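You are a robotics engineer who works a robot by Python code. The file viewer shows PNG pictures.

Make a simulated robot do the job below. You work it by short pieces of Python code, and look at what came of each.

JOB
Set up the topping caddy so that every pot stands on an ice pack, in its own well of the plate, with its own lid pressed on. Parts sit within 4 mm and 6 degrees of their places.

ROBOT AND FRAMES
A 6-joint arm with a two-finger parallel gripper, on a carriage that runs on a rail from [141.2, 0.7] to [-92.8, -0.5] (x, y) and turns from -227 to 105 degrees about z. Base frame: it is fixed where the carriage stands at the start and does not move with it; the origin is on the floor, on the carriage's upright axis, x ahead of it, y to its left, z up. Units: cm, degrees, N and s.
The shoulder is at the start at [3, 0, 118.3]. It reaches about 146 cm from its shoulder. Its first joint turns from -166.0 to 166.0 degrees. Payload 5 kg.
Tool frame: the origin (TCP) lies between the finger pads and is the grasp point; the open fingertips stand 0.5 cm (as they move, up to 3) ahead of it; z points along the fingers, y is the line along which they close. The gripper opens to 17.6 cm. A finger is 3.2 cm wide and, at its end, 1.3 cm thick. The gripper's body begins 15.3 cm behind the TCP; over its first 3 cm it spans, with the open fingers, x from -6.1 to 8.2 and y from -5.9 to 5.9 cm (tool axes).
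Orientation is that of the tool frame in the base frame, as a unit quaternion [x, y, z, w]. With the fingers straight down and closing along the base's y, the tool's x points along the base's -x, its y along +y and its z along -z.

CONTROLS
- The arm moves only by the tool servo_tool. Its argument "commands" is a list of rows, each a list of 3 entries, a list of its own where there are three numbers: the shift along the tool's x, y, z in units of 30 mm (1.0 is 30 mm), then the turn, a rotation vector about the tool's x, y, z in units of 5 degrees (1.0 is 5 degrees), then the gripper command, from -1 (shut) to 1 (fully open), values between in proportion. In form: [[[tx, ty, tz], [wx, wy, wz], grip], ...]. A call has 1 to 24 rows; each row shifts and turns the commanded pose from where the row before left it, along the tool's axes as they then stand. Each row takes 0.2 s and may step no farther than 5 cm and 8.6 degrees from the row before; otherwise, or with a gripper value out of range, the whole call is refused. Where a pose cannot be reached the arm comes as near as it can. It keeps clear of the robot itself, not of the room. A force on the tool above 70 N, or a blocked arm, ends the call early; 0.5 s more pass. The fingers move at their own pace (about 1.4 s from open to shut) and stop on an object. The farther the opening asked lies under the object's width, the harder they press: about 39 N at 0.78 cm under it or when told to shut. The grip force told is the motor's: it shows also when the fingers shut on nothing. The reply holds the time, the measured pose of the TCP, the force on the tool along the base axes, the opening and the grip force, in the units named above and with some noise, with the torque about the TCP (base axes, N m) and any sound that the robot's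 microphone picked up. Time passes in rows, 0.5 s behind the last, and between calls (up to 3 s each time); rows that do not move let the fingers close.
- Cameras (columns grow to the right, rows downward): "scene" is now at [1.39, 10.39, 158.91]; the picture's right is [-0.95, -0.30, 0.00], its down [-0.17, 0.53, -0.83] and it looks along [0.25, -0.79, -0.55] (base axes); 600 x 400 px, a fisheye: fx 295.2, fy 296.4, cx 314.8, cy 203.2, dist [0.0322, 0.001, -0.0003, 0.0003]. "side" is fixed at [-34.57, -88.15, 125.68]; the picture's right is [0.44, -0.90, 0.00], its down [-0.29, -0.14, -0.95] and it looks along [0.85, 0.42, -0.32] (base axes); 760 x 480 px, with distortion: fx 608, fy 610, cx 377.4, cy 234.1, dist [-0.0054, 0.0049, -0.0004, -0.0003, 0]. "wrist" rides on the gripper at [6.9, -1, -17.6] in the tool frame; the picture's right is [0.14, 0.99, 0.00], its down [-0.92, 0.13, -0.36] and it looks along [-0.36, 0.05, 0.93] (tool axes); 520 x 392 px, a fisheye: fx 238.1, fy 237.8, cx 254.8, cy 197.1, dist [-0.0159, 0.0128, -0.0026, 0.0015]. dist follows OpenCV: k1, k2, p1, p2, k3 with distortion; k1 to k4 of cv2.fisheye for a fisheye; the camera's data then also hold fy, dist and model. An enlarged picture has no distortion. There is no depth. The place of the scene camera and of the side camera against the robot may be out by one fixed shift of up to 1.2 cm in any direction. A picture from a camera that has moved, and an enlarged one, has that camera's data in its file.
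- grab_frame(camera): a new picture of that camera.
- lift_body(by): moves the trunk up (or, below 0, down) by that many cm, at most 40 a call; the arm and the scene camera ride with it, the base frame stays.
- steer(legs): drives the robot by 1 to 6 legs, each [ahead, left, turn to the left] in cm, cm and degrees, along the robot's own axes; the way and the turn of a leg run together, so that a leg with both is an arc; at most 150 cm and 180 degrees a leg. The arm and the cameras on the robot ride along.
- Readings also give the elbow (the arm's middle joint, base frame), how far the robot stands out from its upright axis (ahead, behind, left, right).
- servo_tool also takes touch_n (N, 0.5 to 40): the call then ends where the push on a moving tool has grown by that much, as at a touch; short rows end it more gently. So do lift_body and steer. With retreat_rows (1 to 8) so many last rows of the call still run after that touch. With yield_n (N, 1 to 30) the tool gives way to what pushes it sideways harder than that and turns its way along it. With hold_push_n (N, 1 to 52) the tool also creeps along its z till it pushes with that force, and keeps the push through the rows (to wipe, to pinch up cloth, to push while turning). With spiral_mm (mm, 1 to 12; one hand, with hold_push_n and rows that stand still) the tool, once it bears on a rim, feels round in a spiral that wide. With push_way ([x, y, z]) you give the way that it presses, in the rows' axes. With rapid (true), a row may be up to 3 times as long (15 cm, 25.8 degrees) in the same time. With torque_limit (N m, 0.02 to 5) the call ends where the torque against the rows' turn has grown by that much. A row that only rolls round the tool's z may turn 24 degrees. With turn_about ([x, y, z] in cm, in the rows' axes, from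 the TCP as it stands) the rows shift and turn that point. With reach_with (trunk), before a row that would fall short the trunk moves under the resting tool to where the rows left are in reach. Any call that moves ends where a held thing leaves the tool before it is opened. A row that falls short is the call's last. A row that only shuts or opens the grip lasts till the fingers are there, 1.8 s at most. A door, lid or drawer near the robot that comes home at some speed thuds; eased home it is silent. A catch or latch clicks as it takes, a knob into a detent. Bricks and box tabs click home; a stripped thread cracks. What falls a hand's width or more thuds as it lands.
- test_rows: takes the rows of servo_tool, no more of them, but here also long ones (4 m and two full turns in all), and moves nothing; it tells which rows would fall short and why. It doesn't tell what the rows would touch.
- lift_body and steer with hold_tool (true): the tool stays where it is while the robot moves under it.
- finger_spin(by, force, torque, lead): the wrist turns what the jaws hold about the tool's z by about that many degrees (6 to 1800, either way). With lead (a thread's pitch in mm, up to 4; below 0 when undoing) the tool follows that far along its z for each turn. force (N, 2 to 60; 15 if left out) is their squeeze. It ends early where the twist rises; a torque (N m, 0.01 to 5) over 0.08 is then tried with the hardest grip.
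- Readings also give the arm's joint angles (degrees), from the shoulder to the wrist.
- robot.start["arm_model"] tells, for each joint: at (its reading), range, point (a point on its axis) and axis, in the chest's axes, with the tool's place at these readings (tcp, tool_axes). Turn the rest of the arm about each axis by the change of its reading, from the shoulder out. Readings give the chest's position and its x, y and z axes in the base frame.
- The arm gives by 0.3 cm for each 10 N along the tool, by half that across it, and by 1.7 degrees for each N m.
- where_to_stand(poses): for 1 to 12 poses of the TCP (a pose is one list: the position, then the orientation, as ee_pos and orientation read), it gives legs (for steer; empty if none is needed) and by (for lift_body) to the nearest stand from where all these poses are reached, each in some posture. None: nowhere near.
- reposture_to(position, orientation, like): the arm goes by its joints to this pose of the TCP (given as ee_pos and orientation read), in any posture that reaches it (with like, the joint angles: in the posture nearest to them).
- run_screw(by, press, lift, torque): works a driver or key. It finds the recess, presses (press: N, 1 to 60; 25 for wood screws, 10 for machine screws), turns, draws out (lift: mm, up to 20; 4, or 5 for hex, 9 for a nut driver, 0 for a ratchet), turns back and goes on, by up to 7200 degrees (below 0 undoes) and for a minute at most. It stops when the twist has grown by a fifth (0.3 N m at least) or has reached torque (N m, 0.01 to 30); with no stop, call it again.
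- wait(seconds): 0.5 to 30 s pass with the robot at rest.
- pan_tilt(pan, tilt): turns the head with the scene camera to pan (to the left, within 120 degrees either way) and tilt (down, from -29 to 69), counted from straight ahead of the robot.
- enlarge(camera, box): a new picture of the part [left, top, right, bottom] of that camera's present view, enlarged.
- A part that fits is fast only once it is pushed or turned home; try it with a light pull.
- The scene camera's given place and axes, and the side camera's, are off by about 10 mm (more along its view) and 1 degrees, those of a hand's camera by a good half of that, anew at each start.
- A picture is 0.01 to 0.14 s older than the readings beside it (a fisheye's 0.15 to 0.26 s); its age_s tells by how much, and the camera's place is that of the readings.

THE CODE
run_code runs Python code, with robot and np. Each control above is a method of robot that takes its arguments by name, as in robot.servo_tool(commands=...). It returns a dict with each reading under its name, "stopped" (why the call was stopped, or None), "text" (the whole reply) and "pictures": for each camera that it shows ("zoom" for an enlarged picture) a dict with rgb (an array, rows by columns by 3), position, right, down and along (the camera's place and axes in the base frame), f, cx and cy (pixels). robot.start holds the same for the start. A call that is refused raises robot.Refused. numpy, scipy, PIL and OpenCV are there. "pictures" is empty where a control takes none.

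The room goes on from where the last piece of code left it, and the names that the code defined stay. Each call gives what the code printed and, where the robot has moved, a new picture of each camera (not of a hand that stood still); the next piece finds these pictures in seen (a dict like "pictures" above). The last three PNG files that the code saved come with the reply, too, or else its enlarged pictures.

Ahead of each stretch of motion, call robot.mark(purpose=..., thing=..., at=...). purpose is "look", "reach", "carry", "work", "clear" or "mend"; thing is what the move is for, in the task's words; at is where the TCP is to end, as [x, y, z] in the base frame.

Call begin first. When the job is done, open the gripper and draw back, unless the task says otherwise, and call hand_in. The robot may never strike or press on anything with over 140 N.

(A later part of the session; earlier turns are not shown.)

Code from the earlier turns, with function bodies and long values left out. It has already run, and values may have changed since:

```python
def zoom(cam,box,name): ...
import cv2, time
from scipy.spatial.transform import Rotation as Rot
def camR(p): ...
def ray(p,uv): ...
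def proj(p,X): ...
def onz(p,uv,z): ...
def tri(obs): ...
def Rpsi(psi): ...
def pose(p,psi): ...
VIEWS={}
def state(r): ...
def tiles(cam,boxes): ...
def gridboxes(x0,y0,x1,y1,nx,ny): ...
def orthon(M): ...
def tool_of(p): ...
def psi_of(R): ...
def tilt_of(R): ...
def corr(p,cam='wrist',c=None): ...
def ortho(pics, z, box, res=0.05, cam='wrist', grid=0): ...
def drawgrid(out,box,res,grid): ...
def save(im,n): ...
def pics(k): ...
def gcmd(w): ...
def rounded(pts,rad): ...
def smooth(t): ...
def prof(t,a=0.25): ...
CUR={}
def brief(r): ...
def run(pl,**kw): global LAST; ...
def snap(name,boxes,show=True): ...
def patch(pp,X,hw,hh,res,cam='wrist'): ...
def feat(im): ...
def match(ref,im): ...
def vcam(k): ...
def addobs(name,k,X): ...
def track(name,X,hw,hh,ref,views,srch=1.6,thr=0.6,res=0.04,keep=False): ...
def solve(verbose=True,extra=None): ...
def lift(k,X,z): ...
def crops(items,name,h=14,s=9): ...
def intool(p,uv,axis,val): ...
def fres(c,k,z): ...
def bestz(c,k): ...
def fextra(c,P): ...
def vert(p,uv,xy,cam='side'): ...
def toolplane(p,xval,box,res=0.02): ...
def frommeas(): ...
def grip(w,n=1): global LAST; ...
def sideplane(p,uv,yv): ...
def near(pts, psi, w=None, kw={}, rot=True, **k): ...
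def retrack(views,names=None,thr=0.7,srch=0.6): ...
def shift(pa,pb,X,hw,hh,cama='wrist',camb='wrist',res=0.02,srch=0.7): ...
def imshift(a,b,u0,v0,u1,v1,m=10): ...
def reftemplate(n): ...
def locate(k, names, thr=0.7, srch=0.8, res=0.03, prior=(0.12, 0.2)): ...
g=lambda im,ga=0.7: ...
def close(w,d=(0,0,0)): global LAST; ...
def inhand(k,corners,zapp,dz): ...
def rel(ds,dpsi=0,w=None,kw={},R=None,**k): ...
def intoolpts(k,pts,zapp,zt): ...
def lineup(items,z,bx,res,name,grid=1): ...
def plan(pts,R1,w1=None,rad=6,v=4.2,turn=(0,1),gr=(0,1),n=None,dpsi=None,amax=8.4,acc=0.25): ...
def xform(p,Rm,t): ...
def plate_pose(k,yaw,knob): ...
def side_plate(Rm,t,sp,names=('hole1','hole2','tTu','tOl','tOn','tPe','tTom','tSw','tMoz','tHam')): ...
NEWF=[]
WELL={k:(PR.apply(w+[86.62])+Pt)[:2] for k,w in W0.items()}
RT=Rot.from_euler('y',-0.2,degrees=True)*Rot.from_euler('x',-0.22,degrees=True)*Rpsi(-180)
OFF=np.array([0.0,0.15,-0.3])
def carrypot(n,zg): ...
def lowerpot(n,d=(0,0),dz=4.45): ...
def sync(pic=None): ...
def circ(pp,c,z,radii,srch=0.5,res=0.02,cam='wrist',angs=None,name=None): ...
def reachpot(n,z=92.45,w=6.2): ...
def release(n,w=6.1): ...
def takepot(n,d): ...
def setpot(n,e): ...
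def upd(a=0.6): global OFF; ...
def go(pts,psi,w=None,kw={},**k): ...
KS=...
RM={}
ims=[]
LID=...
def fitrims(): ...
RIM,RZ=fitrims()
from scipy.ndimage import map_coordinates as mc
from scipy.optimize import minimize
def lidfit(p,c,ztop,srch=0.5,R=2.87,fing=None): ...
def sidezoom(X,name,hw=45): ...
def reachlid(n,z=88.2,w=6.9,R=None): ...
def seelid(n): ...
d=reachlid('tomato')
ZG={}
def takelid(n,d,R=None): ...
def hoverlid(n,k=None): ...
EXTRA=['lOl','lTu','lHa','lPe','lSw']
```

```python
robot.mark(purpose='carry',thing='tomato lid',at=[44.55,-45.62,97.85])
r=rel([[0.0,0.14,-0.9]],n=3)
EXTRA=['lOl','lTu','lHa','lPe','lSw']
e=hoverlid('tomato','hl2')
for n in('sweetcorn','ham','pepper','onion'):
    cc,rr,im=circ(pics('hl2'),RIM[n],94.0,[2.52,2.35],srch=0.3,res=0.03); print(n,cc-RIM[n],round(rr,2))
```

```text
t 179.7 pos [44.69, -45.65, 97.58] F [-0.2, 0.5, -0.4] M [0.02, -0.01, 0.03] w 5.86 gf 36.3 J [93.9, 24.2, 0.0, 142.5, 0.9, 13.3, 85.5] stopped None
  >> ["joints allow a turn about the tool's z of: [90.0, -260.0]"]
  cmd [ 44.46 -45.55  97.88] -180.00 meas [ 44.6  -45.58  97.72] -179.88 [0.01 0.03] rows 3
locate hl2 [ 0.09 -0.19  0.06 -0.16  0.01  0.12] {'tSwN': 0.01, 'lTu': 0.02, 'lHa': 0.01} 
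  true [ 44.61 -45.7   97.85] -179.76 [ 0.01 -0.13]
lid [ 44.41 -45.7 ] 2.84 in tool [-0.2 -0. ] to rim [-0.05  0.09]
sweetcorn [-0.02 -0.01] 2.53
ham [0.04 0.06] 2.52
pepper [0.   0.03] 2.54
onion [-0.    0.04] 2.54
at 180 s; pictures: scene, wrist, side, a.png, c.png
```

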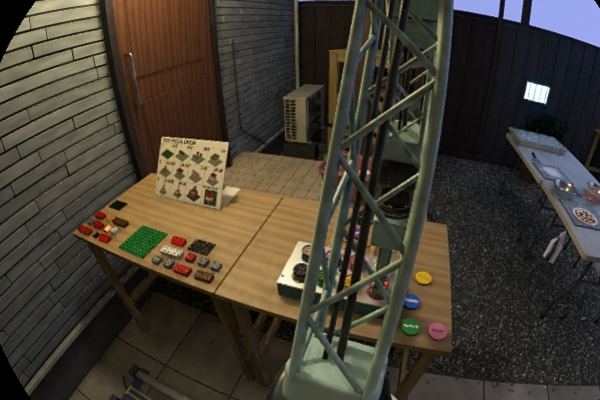

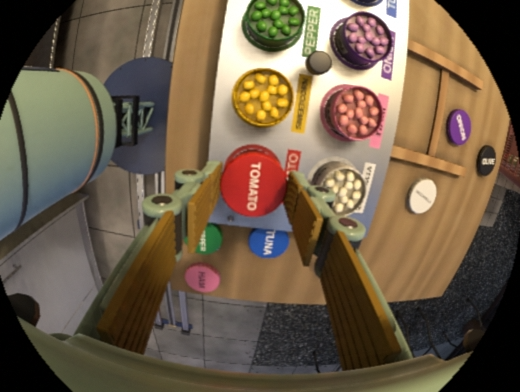

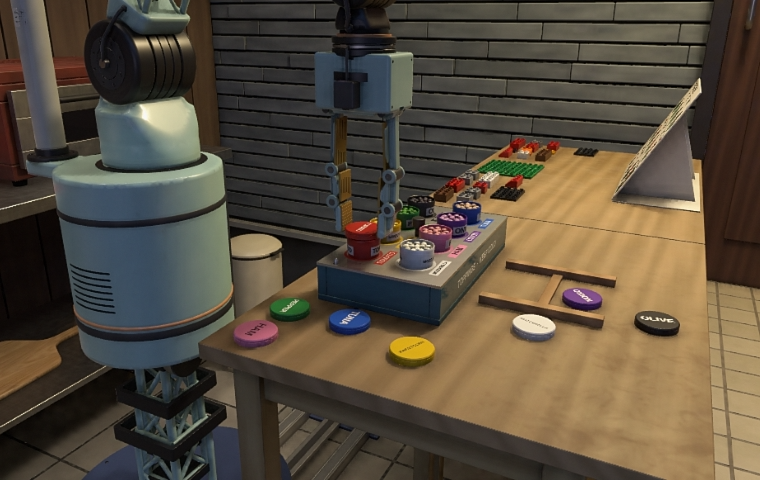

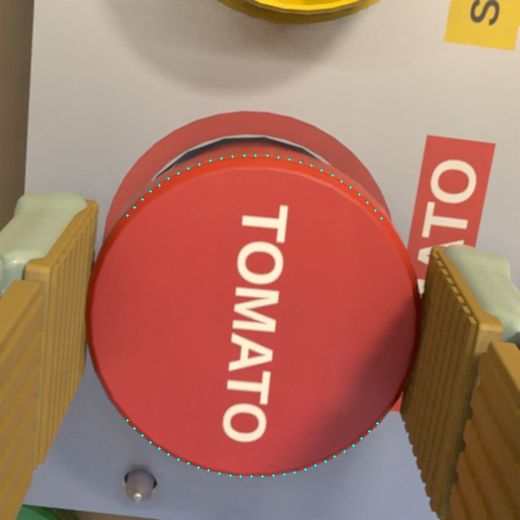

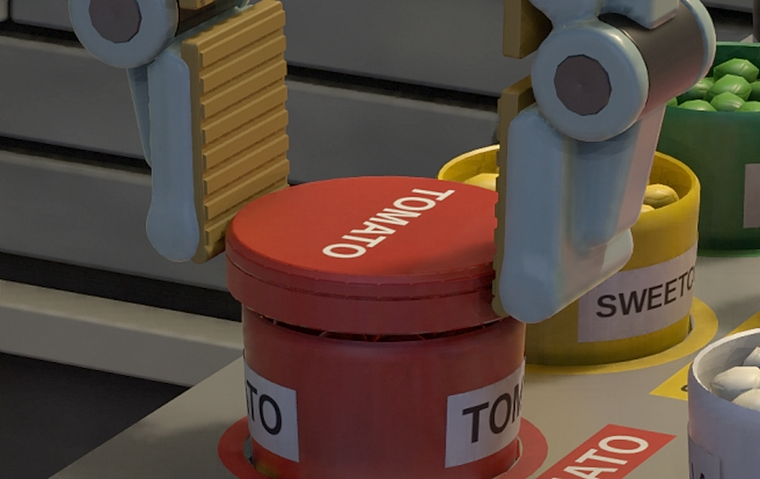

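```python
robot.mark(purpose='work',thing='tomato lid',at=[44.56,-45.62,96.7])
r=rel([[-0.05,0.07,-0.15],[-0.05,0.07,-1.6]],n=7,rad=0.05,kw=dict(touch_n=8))
p=sidezoom(list(RIM['tomato'])+[95],'c')
```

```text
t 181.5 pos [44.51, -45.58, 96.73] F [0.2, -0.8, 0.7] M [0.0, 0.03, -0.02] w 5.86 gf 36.4 J [94.0, 25.2, 0.0, 142.8, 0.8, 12.0, 85.5] stopped stopped in row 6: the force on the tool changed by as much as was asked; the commanded pose now lies on the row's line, as far along as the tool got
  >> ["joints allow a turn about the tool's z of: [90.0, -260.0]", 'heard: snap', "stopped in row 6: the force on the tool changed by as much as was asked; the commanded pose now lies on the row's line, as far along as the tool got"]
  cmd [ 44.41 -45.48  96.28] -180.00 meas [ 44.44 -45.61  96.85] -179.85 [0.03 0.09] rows 7
  cmd now [ 44.41 -45.48  97.01]
at 182 s; pictures: scene, wrist, side, c.png
```

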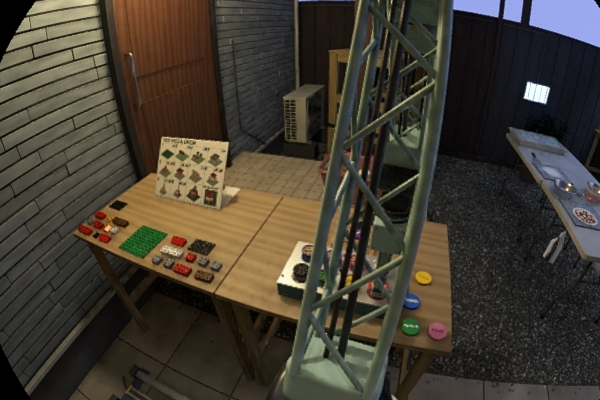

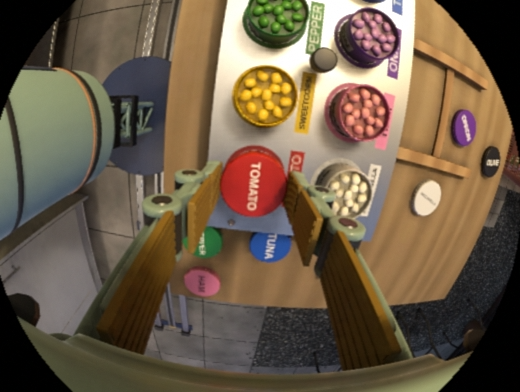

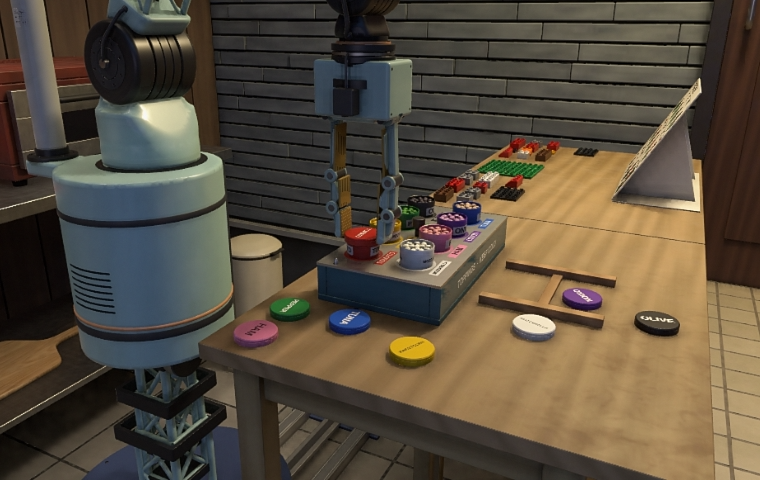

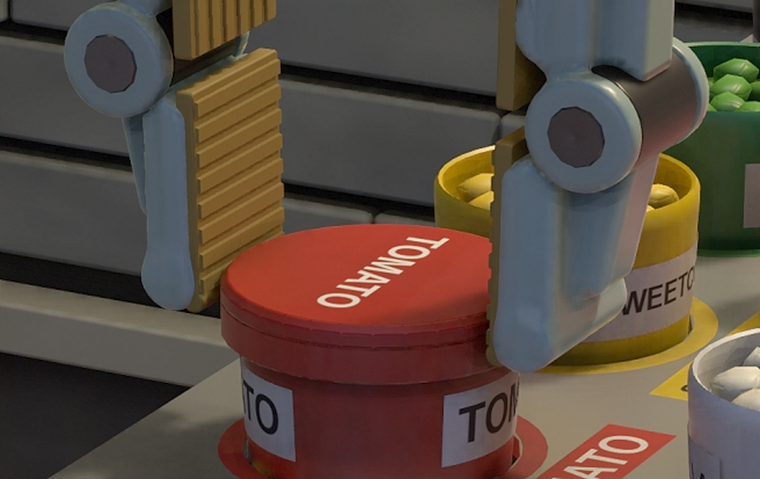

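```python
robot.mark(purpose='work',thing='tomato lid',at=[44.5,-45.6,96.7])
r=rel([[0,0,-0.6]],n=3)
pa=sidezoom(list(RIM['tomato'])+[95],'a')
r=rel([[0,0,0.95]],n=3)
pb=sidezoom(list(RIM['tomato'])+[95],'b')
print('press: lid',imshift(p,pa,310,235,450,310,30),'pot',imshift(p,pa,445,395,505,460,16))
print('pull: lid',imshift(p,pb,310,235,450,310,30),'pot',imshift(p,pb,445,395,505,445,30))
```

```text
t 182.3 pos [44.51, -45.58, 96.7] F [2.2, 0.8, 23.2] M [0.03, 0.0, 0.0] w 5.86 gf 36.5 J [94.0, 25.3, 0.0, 142.8, 0.8, 11.8, 85.5] stopped None
  >> ["joints allow a turn about the tool's z of: [90.0, -260.0]"]
  cmd [ 44.41 -45.48  96.41] -180.00 meas [ 44.44 -45.61  96.81] -179.84 [0.02 0.01] rows 3
t 183.2 pos [44.49, -45.5, 96.97] F [0.7, 1.3, -0.4] M [-0.04, -0.01, -0.01] w 5.86 gf 36.4 J [94.0, 25.0, 0.0, 142.8, 0.9, 12.2, 85.4] stopped None
  >> ["joints allow a turn about the tool's z of: [90.0, -260.0]"]
  cmd [ 44.41 -45.48  97.36] -180.00 meas [ 44.52 -45.53  97.04] -179.77 [0.09 0.05] rows 3
press: lid (array([-0.31,  1.39]), np.float32(0.96675444)) pot (array([0.1 , 1.05]), np.float32(0.9424293))
pull: lid (array([-2.46, -9.09]), np.float32(0.9864372)) pot (array([-2.28, -9.15]), np.float32(0.931306))
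at 183 s; pictures: scene, wrist, side, a.png, b.png
```

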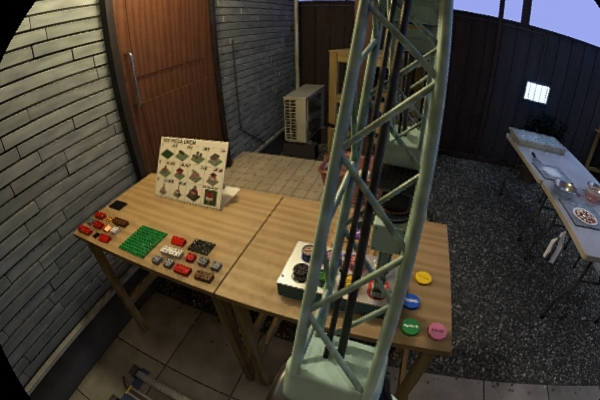

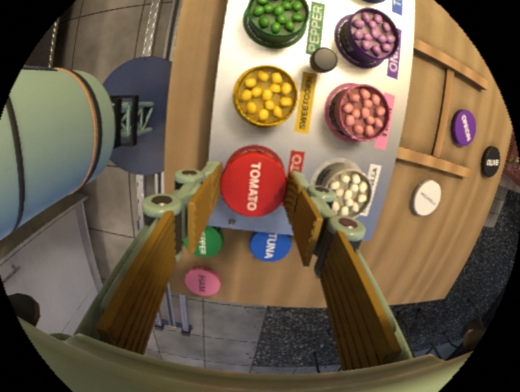

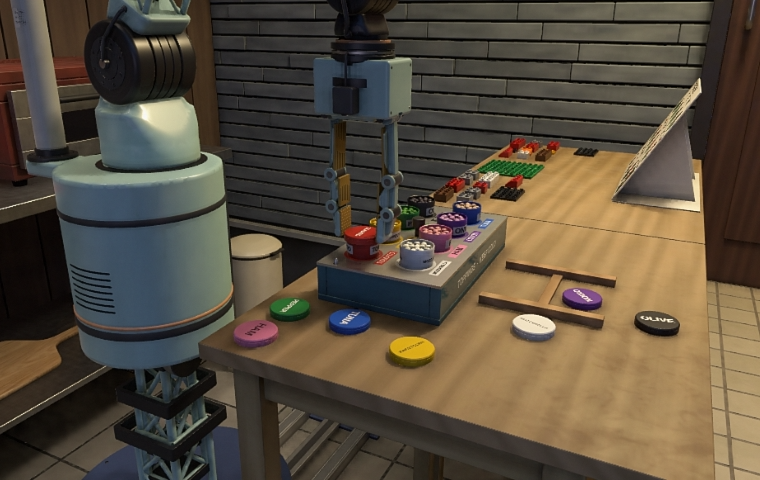

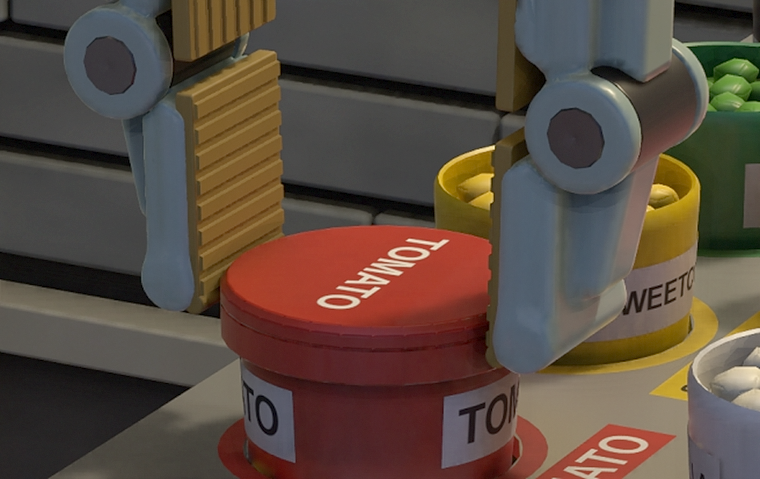

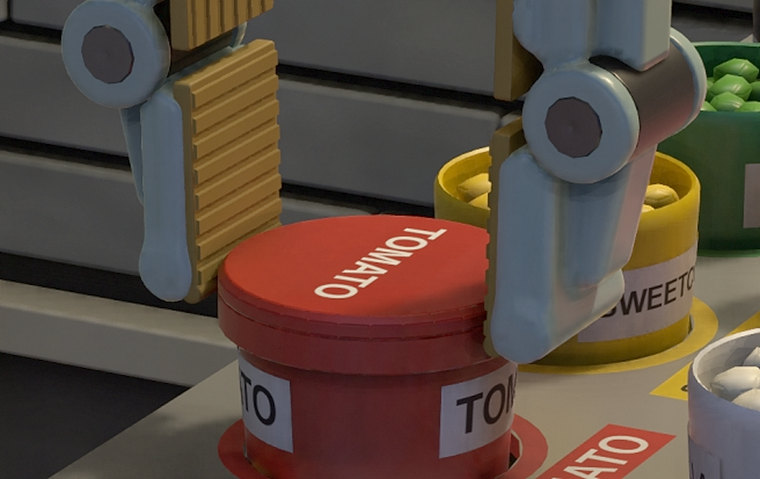

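```python
robot.mark(purpose='clear',thing='tomato lid',at=[44.5,-45.55,96.82])
r=rel([[0,-0.03,-0.25]],n=2)
release('tomato lid',6.7)
DONE=['tomato']
def neighbours(k,n):
    out=[]
    for m in RIM:
        if m==n or m in DONE or np.linalg.norm(RIM[m]-RIM[n])>12.5: continue
        cc,rr,im=circ(pics(k),RIM[m],94.0,[2.52,2.35],srch=0.3,res=0.03); print('   rim',m,cc-RIM[m],round(rr,2))
        if abs(rr-2.53)<0.05 and np.abs(cc-RIM[m]).max()<0.15: out.append(cc-RIM[m])
    return np.median(out,axis=0) if out else np.zeros(2)
d=reachlid('tuna')
assert np.abs(d).max()<0.45
EXTRA=['lOl','lHa','lPe','lSw']
e=takelid('tuna',d); b=neighbours('hl_tuna','tuna'); print(e,b)
```

```text
t 183.8 pos [44.48, -45.47, 96.69] F [0.8, 0.7, -0.6] M [0.04, -0.01, -0.01] w 5.86 gf 36.7 J [94.0, 25.2, 0.0, 142.9, 0.9, 12.0, 85.5] stopped None
  >> ["joints allow a turn about the tool's z of: [90.0, -260.0]"]
  cmd [ 44.41 -45.51  97.11] -180.00 meas [ 44.51 -45.46  96.85] -179.81 [0.04 0.02] rows 2
t 184.5 pos [44.38, -45.48, 96.67] F [-0.3, 0.5, 1.7] M [-0.03, 0.02, -0.01] w 6.71 gf 0.0 J [94.1, 25.3, 0.0, 142.9, 0.9, 11.8, 85.3] stopped None
  >> ['mean force: [0.26, 0.38, 0.36]', "joints allow a turn about the tool's z of: [90.0, -260.0]"]
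  meas [ 44.38 -45.53  96.78] -179.85 [0.07 0.03]
t 186.9 pos [33.12, -49.58, 87.82] F [-0.2, -0.6, -0.2] M [0.03, -0.01, 0.0] w 6.79 gf 0.0 J [106.3, 36.9, 0.0, 137.3, 1.1, 6.1, 73.0] stopped None
  >> ["joints allow a turn about the tool's z of: [100.0, -250.0]"]
  cmd [ 33.11 -49.48  88.37] -180.00 meas [ 33.09 -49.6   88.01] -179.93 [-0.02  0.26] rows 10
  OFF [ 0.02  0.08 -0.28] now [-0.02 -0.12 -0.35]
lid [ 33.05 -49.34] 2.903319646349305 minus tool [-0.    0.28]
t 187.4 pos [33.12, -49.56, 87.85] F [0.1, -0.1, 0.4] M [0.04, 0.03, 0.01] w 5.85 gf 35.8 J [106.3, 36.8, 0.0, 137.3, 1.1, 6.1, 73.1] stopped None
  >> ['mean force: [0.27, -0.11, 0.54]', "joints allow a turn about the tool's z of: [100.0, -250.0]"]
  meas [ 33.09 -49.59  88.04] -179.94 [-0.03  0.25]
t 191.6 pos [68.18, -54.49, 98.14] F [0.4, -0.4, -0.2] M [0.02, -0.03, 0.05] w 5.85 gf 36.0 J [69.7, 29.2, 0.0, 127.2, 0.6, 23.7, 110.2] stopped None
  >> ["joints allow a turn about the tool's z of: [60.0, -280.0]"]
  cmd [ 68.09 -54.35  98.6 ] -180.00 meas [ 68.16 -54.41  98.32] 179.97 [0.09 0.19] rows 19
  OFF [ 0.02  0.08 -0.28] now [ 0.07 -0.06 -0.28]
locate hl_tuna [ 0.08 -0.11 -0.05 -0.05 -0.05 -0.04] {'tOnN': 0.01, 'tTomN': 0.01, 'tMozN': 0.01, 'tHamN': 0.01} 
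  true [ 68.21 -54.45  98.37] 179.93 [0.14 0.14]
lid [ 68.26 -54.43] 2.91 in tool [0.04 0.02] to rim [-0.15  0.16]
   rim pepper [ 0.34 -0.28] 2.48
   rim onion [ 0.   -0.01] 2.59
   rim olive [0.04 0.1 ] 2.48
[-0.15  0.16] [0.04 0.1 ]
at 192 s; pictures: scene, wrist, side, b.png, a.png, c.png
```

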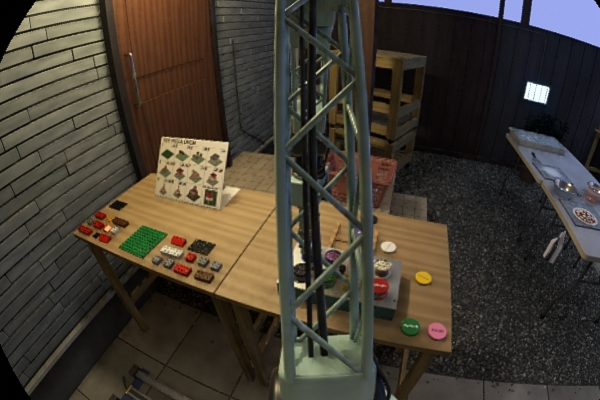

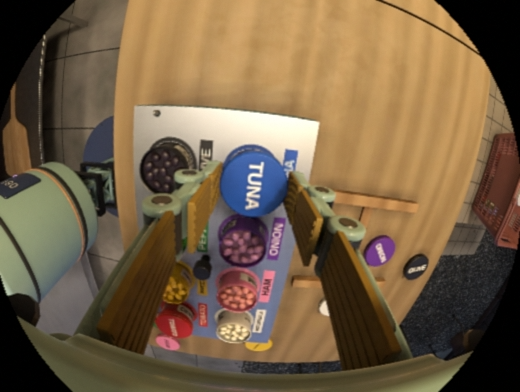

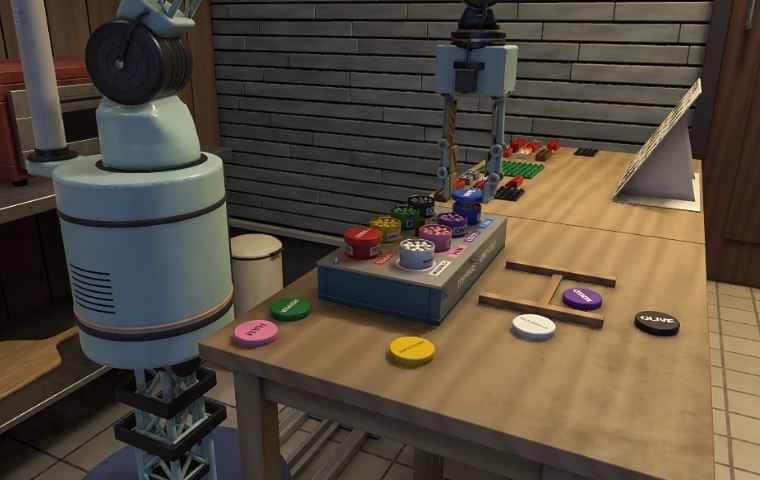

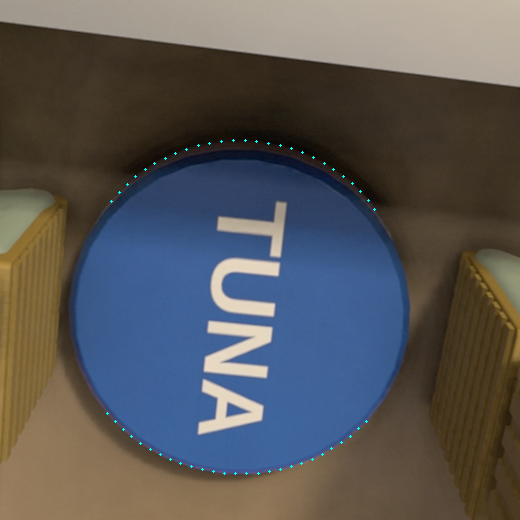

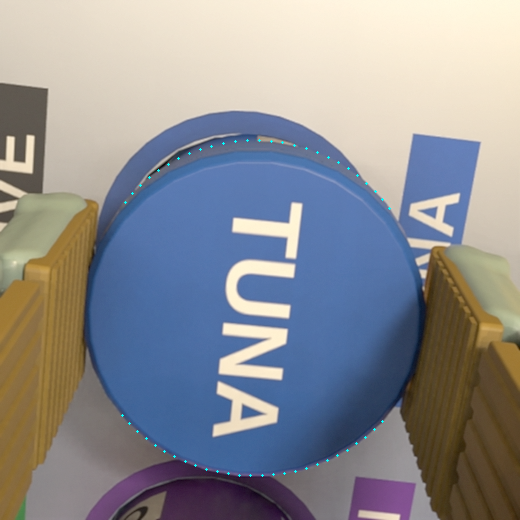

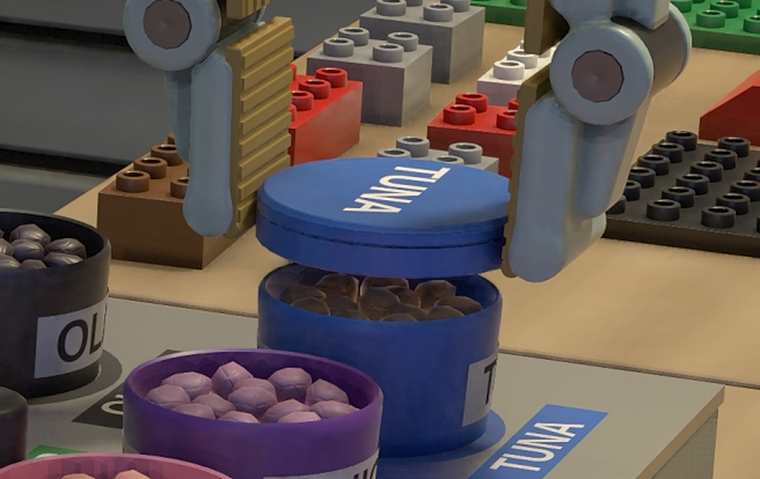

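```python
def presslid(n,e):
    tp=VIEWS['hl_'+n]['tool'][0]; gap=tp[2]-(ZG[n]-84.75)-94.0; m0=CUR['meas'][2]
    robot.mark(purpose='work',thing=n+' lid',at=[float(tp[0]+e[0]),float(tp[1]+e[1]),float(tp[2]-gap-0.8)])
    r=rel([[e[0],e[1],-0.3],[e[0],e[1],-gap-1.65]],v=0.42,rad=0.15,kw=dict(touch_n=14))
    print('  gap',round(gap,2),'engaged',round(m0-CUR['meas'][2]-gap,2))
    sidezoom(list(RIM[n])+[95],'c')
    return 'snap' in r['text']
ok=presslid('tuna',[-0.11,0.17]); print(ok)
```

```text
t 193.7 pos [68.12, -54.25, 96.45] F [-0.2, 0.2, 1.1] M [-0.02, 0.02, -0.03] w 5.85 gf 36.2 J [69.6, 30.6, 0.0, 127.9, 0.5, 21.6, 110.4] stopped stopped in row 8: the force on the tool changed by as much as was asked; the commanded pose now lies on the row's line, as far along as the tool got
  >> ["joints allow a turn about the tool's z of: [60.0, -280.0]", 'heard: snap', "stopped in row 8: the force on the tool changed by as much as was asked; the commanded pose now lies on the row's line, as far along as the tool got"]
  cmd [ 67.98 -54.18  95.9 ] -180.00 meas [ 68.03 -54.27  96.66] -179.98 [-0.04  0.13] rows 9
  cmd now [ 67.98 -54.18  96.94]
  gap 1.05 engaged 0.61
True
at 194 s; pictures: scene, wrist, side, c.png
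```

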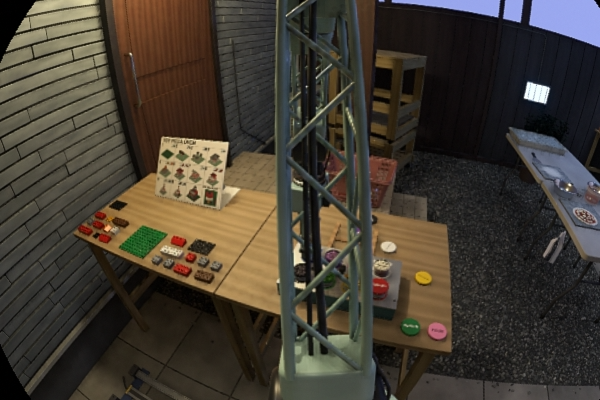

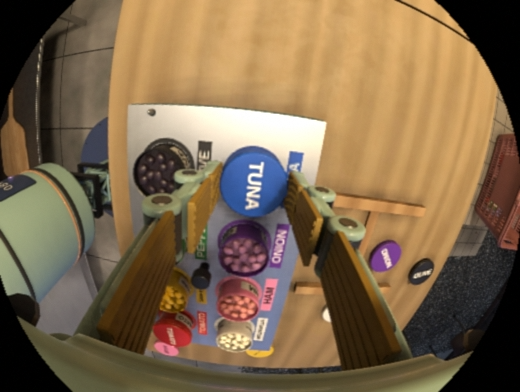

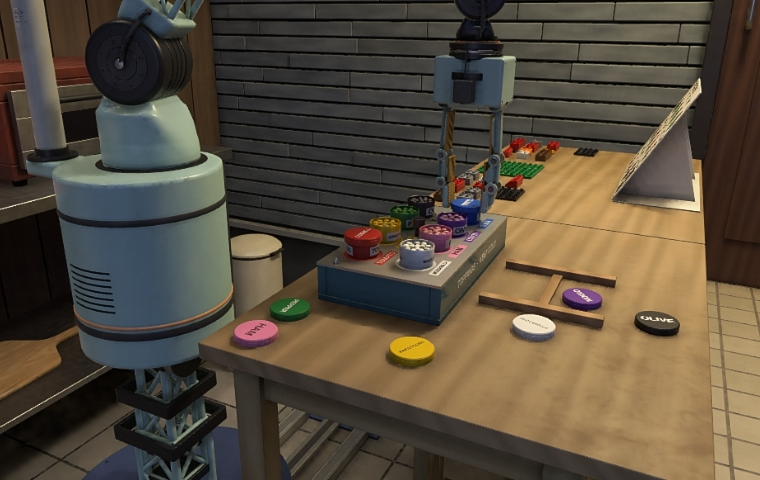

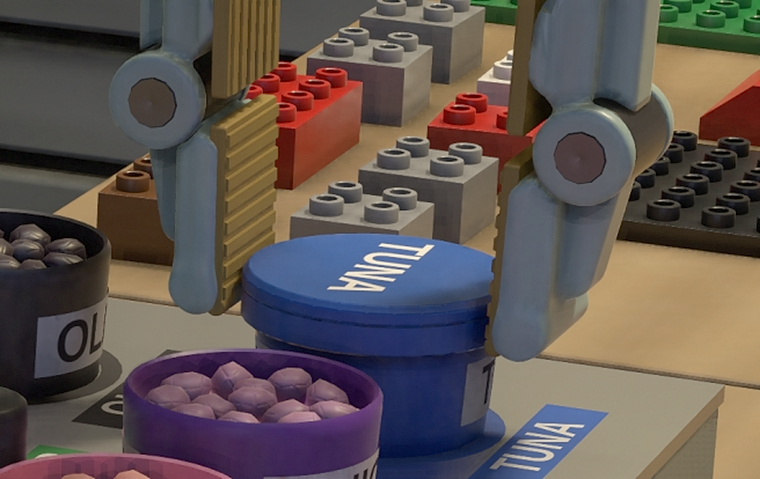

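```python
def hoverlid(n,k=None):
    k=k or 'hl_'+n; v=snap(k,[[205,125,305,225],[150,10,400,150],[170,210,350,350],[290,90,420,220],[110,90,220,220]])
    locate(k,NEWF+EXTRA,thr=.7); tp=v['tool'][0]
    c,rr,im=lidfit(v['tiles'][0],tp[:2],tp[2]-(ZG[n]-85.93)); c=c-[(rr-2.87)*0.8,0]
    e=RIM[n]-c; print('lid',c,round(rr,2),'in tool',c-tp[:2],'to rim',e); save(im,'a')
    sidezoom(list(RIM[n])+[95],'c')
    return e
release('tuna lid',6.7); DONE.append('tuna')
d=reachlid('olive',z=88.25)
assert np.abs(d).max()<0.45
EXTRA=['lHa','lPe','lSw']
e=takelid('olive',d); b=neighbours('hl_olive','olive'); print(e,b)
```

```text
t 194.2 pos [68.12, -54.25, 96.44] F [1.0, -0.6, 0.6] M [-0.01, -0.05, -0.02] w 6.77 gf 0.2 J [69.6, 30.6, 0.0, 127.9, 0.5, 21.6, 110.4] stopped None
  >> ['mean force: [0.06, -0.37, 0.31]', "joints allow a turn about the tool's z of: [60.0, -280.0]"]
  meas [ 68.03 -54.27  96.65] -179.98 [-0.05  0.14]
t 198.5 pos [52.94, -88.08, 88.02] F [-0.7, -0.4, -0.8] M [-0.03, -0.04, 0.0] w 6.87 gf 0.0 J [86.7, 52.8, 0.0, 86.5, 0.1, 40.7, 93.6] stopped None
  >> ["joints allow a turn about the tool's z of: [80.0, -260.0]"]
  cmd [ 52.8  -88.13  88.53] -180.00 meas [ 52.95 -88.09  88.12] -179.92 [-0.05 -0.01] rows 19
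  OFF [ 0.02  0.08 -0.36] now [ 0.15  0.04 -0.41]
lid [ 52.67 -87.89] 2.902240228394367 minus tool [-0.3  0.2]
t 199.2 pos [52.93, -88.08, 88.01] F [0.2, 0.0, -1.1] M [-0.01, 0.01, 0.0] w 5.81 gf 33.9 J [86.7, 52.8, 0.0, 86.5, 0.1, 40.7, 93.5] stopped None
  >> ['mean force: [0.0, -0.31, -0.13]', "joints allow a turn about the tool's z of: [80.0, -260.0]"]
  meas [ 52.94 -88.09  88.11] -179.92 [-0.04 -0.01]
t 204.3 pos [68.3, -45.47, 98.35] F [0.0, -0.9, 0.3] M [-0.01, 0.02, 0.0] w 5.81 gf 34.1 J [65.7, 25.3, 0.0, 137.2, 0.3, 17.5, 114.4] stopped None
  >> ["joints allow a turn about the tool's z of: [60.0, -280.0]"]
  cmd [ 68.09 -45.52  98.74] -180.00 meas [ 68.3  -45.48  98.47] -179.81 [-0.07 -0.08] rows 23
  OFF [ 0.02  0.08 -0.3 ] now [ 0.2   0.04 -0.26]
locate hl_olive [-0.07  0.03 -0.16  0.02 -0.03 -0.1 ] {'tPeN': 0.02, 'tTomN': 0.03, 'tMozN': 0.03, 'lHa': 0.01, 'lPe': 0.03} 
  true [ 68.22 -45.45  98.36] -179.91 [-0.04 -0.06]
lid [ 67.89 -45.44] 2.85 in tool [-0.33  0.01] to rim [-0.07 -0.  ]
   rim pepper [-0.09 -0.04] 2.49
   rim onion [-0.08  0.04] 2.51
[-0.07 -0.  ] [-0.09  0.  ]
at 204 s; pictures: scene, wrist, side, b.png, a.png, c.png
```

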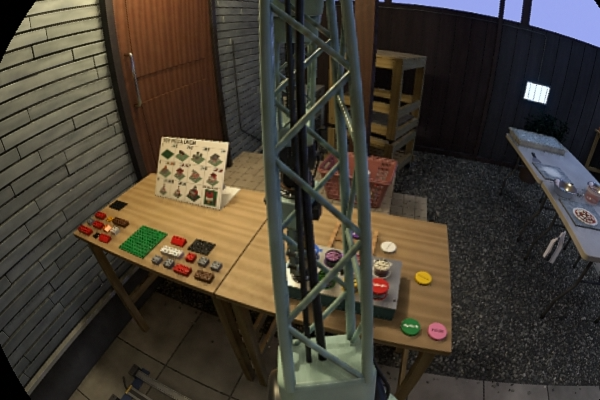

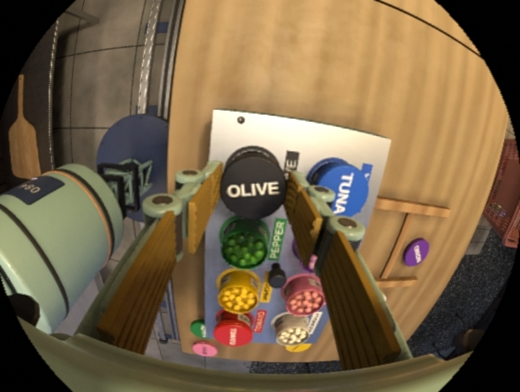

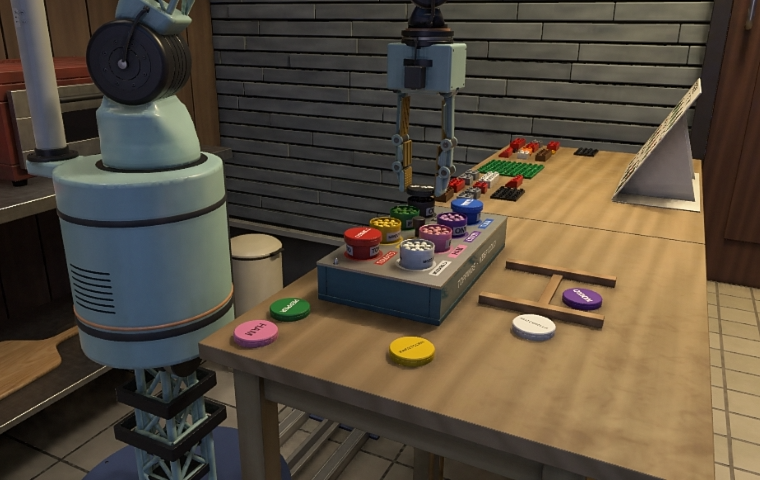

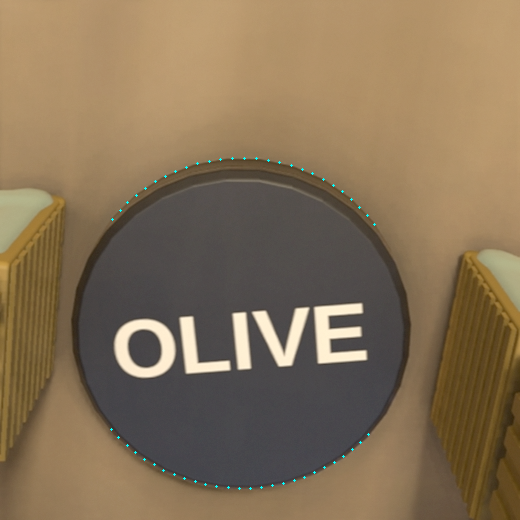

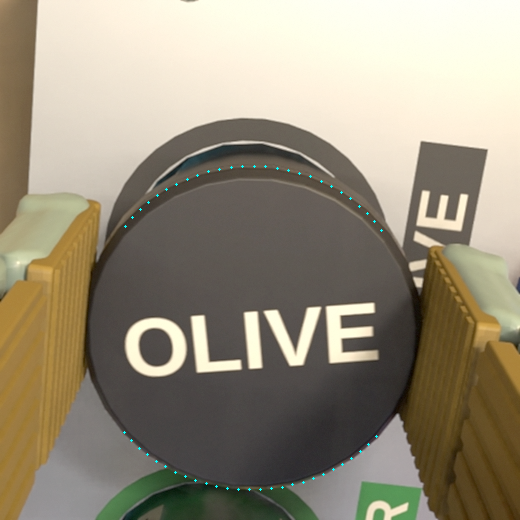

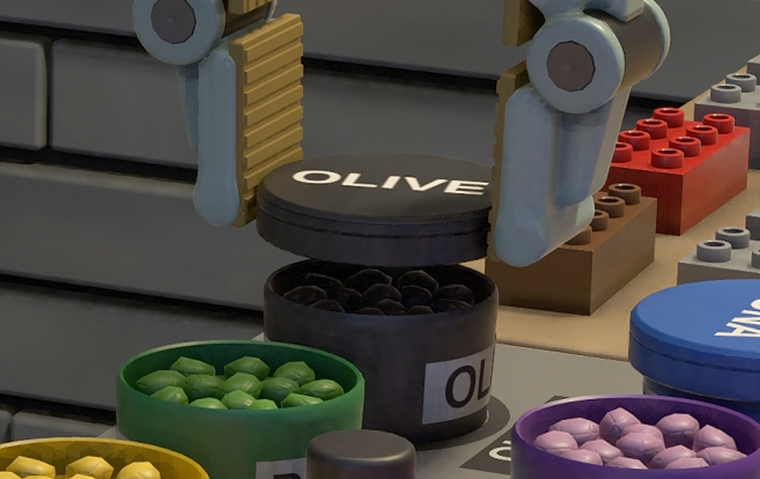

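```python
ok=presslid('olive',[-0.13,0.05]); assert ok
import shutil; shutil.copy('c.png','d.png')
release('olive lid',6.7); DONE.append('olive')
bx=[46,68,-84,-66]
save(np.hstack([g(ortho(pics(k),86.2,bx,0.04,grid=1)) for k in('v20','h_mozzarella')]),'a')
```

```text
t 206.5 pos [68.09, -45.52, 96.45] F [-0.6, 0.0, 2.0] M [0.03, 0.04, -0.04] w 5.81 gf 33.8 J [66.0, 27.1, 0.0, 137.8, 0.2, 15.1, 114.2] stopped stopped in row 9: the force on the tool changed by as much as was asked; the commanded pose now lies on the row's line, as far along as the tool got
  >> ["joints allow a turn about the tool's z of: [60.0, -280.0]", 'heard: snap', "stopped in row 9: the force on the tool changed by as much as was asked; the commanded pose now lies on the row's line, as far along as the tool got"]
  cmd [ 67.96 -45.47  96.11] -180.00 meas [ 68.06 -45.49  96.62] -179.87 [-0.1  -0.05] rows 9
  cmd now [ 67.96 -45.47  96.88]
  gap 0.98 engaged 0.87
t 207.0 pos [68.12, -45.63, 96.36] F [0.3, -0.7, -0.5] M [-0.03, -0.02, 0.02] w 6.62 gf 0.0 J [65.8, 27.2, 0.0, 137.6, 0.1, 15.2, 114.4] stopped None
  >> ['mean force: [0.14, 0.48, 0.52]', "joints allow a turn about the tool's z of: [60.0, -280.0]"]
  meas [ 68.15 -45.61  96.59] -179.97 [-0.14 -0.04]
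at 207 s; pictures: scene, wrist, side, c.png, d.png, a.png
```

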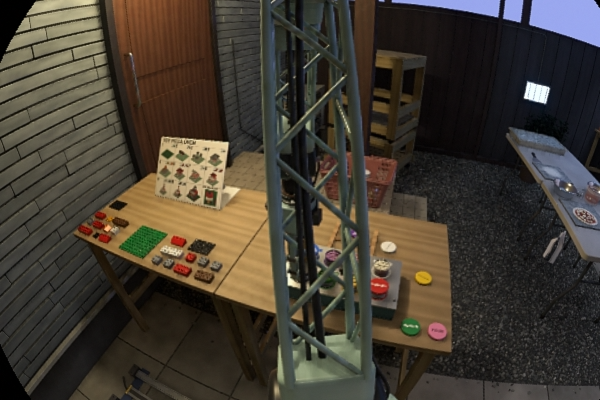

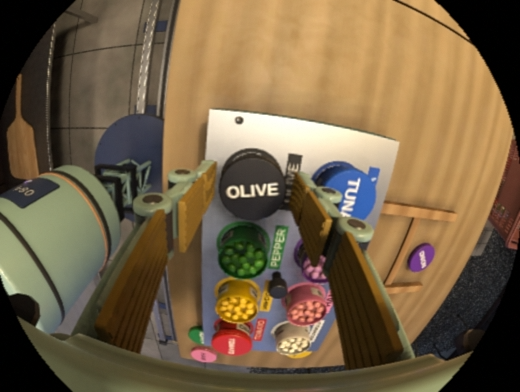

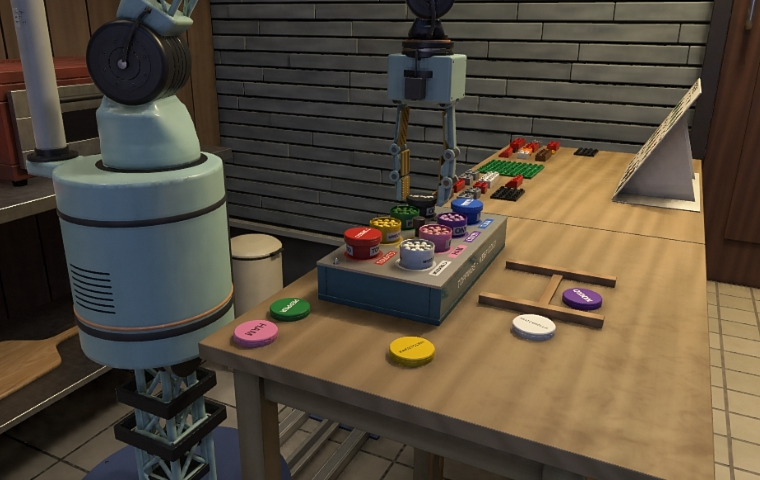

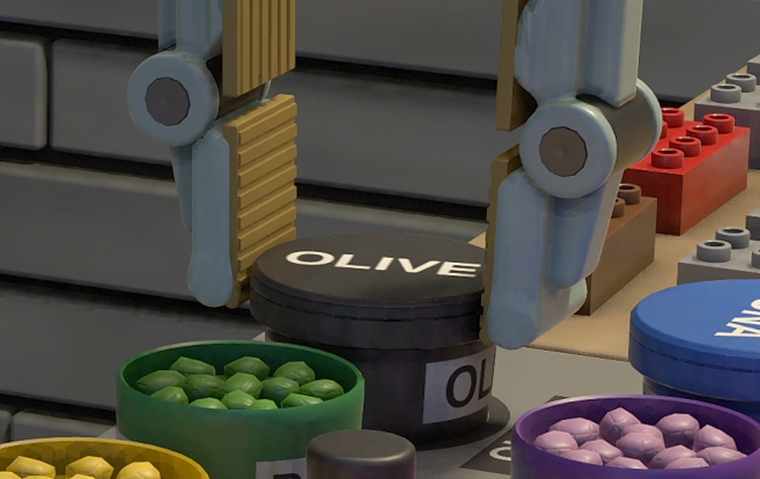

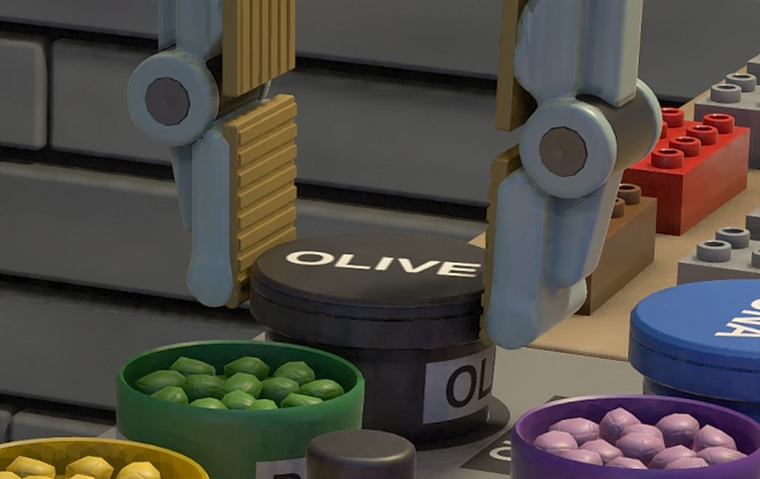

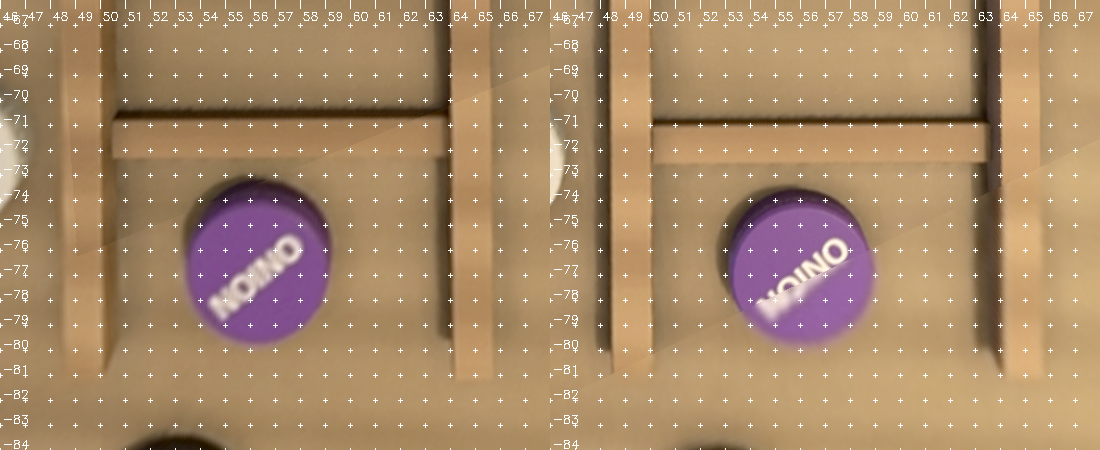

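```python
Ro=Rot.from_euler('y',-0.12,degrees=True)*Rot.from_euler('x',-0.16,degrees=True)*Rpsi(-115)
d=reachlid('onion',z=88.3,R=Ro)
assert np.abs(d).max()<0.45
e=takelid('onion',d,R=Ro); b=neighbours('hl_onion','onion'); print(e,b)
```

```text
t 210.9 pos [56.24, -77.45, 88.09] F [0.8, 0.1, -0.7] M [-0.02, 0.0, 0.0] w 6.9 gf 0.1 J [83.8, 46.8, 0.0, 102.6, 0.3, 30.7, 31.3] stopped None
  >> ["joints allow a turn about the tool's z of: [140.0, -200.0]"]
  cmd [ 56.15 -77.38  88.6 ] -115.00 meas [ 56.26 -77.41  88.18] -114.92 [0.02 0.03] rows 18
  OFF [ 0.02  0.08 -0.37] now [ 0.11 -0.03 -0.42]
lid [ 56.17 -77.24] 2.8673815269879146 minus tool [-0.1   0.13]
t 211.7 pos [56.24, -77.45, 88.11] F [0.0, 0.2, 0.2] M [0.0, -0.03, 0.0] w 5.83 gf 35.8 J [83.8, 46.7, 0.0, 102.7, 0.3, 30.7, 31.3] stopped None
  >> ['mean force: [0.15, -0.02, -0.14]', "joints allow a turn about the tool's z of: [140.0, -200.0]"]
  meas [ 56.25 -77.41  88.2 ] -114.91 [ 0.01 -0.01]
t 215.1 pos [60.26, -54.28, 98.38] F [0.0, 0.4, -0.2] M [0.01, -0.02, 0.0] w 5.83 gf 35.8 J [77.1, 27.9, 0.0, 130.1, 0.7, 22.2, 102.6] stopped None
  >> ["joints allow a turn about the tool's z of: [70.0, -270.0]"]
  cmd [ 60.25 -54.32  98.81] -180.00 meas [ 60.22 -54.29  98.54] -179.79 [0.12 0.26] rows 15
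  OFF [ 0.02  0.08 -0.31] now [-0.02  0.03 -0.27]
locate hl_onion [ 0.14  0.   -0.06 -0.12  0.11 -0.07] {'tTuN': 0.01, 'tOlN': 0.01, 'tTomN': 0.01, 'tMozN': 0.02, 'tHamN': 0.01, 'lSw': 0.03} 
  true [ 60.33 -54.29  98.56] -179.86 [0.01 0.14]
lid [ 60.29 -54.27] 2.88 in tool [-0.03  0.02] to rim [-0.03  0.03]
   rim sweetcorn [ 0.1  -0.08] 2.52
   rim ham [-0.08  0.01] 2.51
   rim pepper [-0.08  0.01] 2.51
[-0.03  0.03] [-0.08  0.01]
at 215 s; pictures: scene, wrist, side, b.png, a.png, c.png
```

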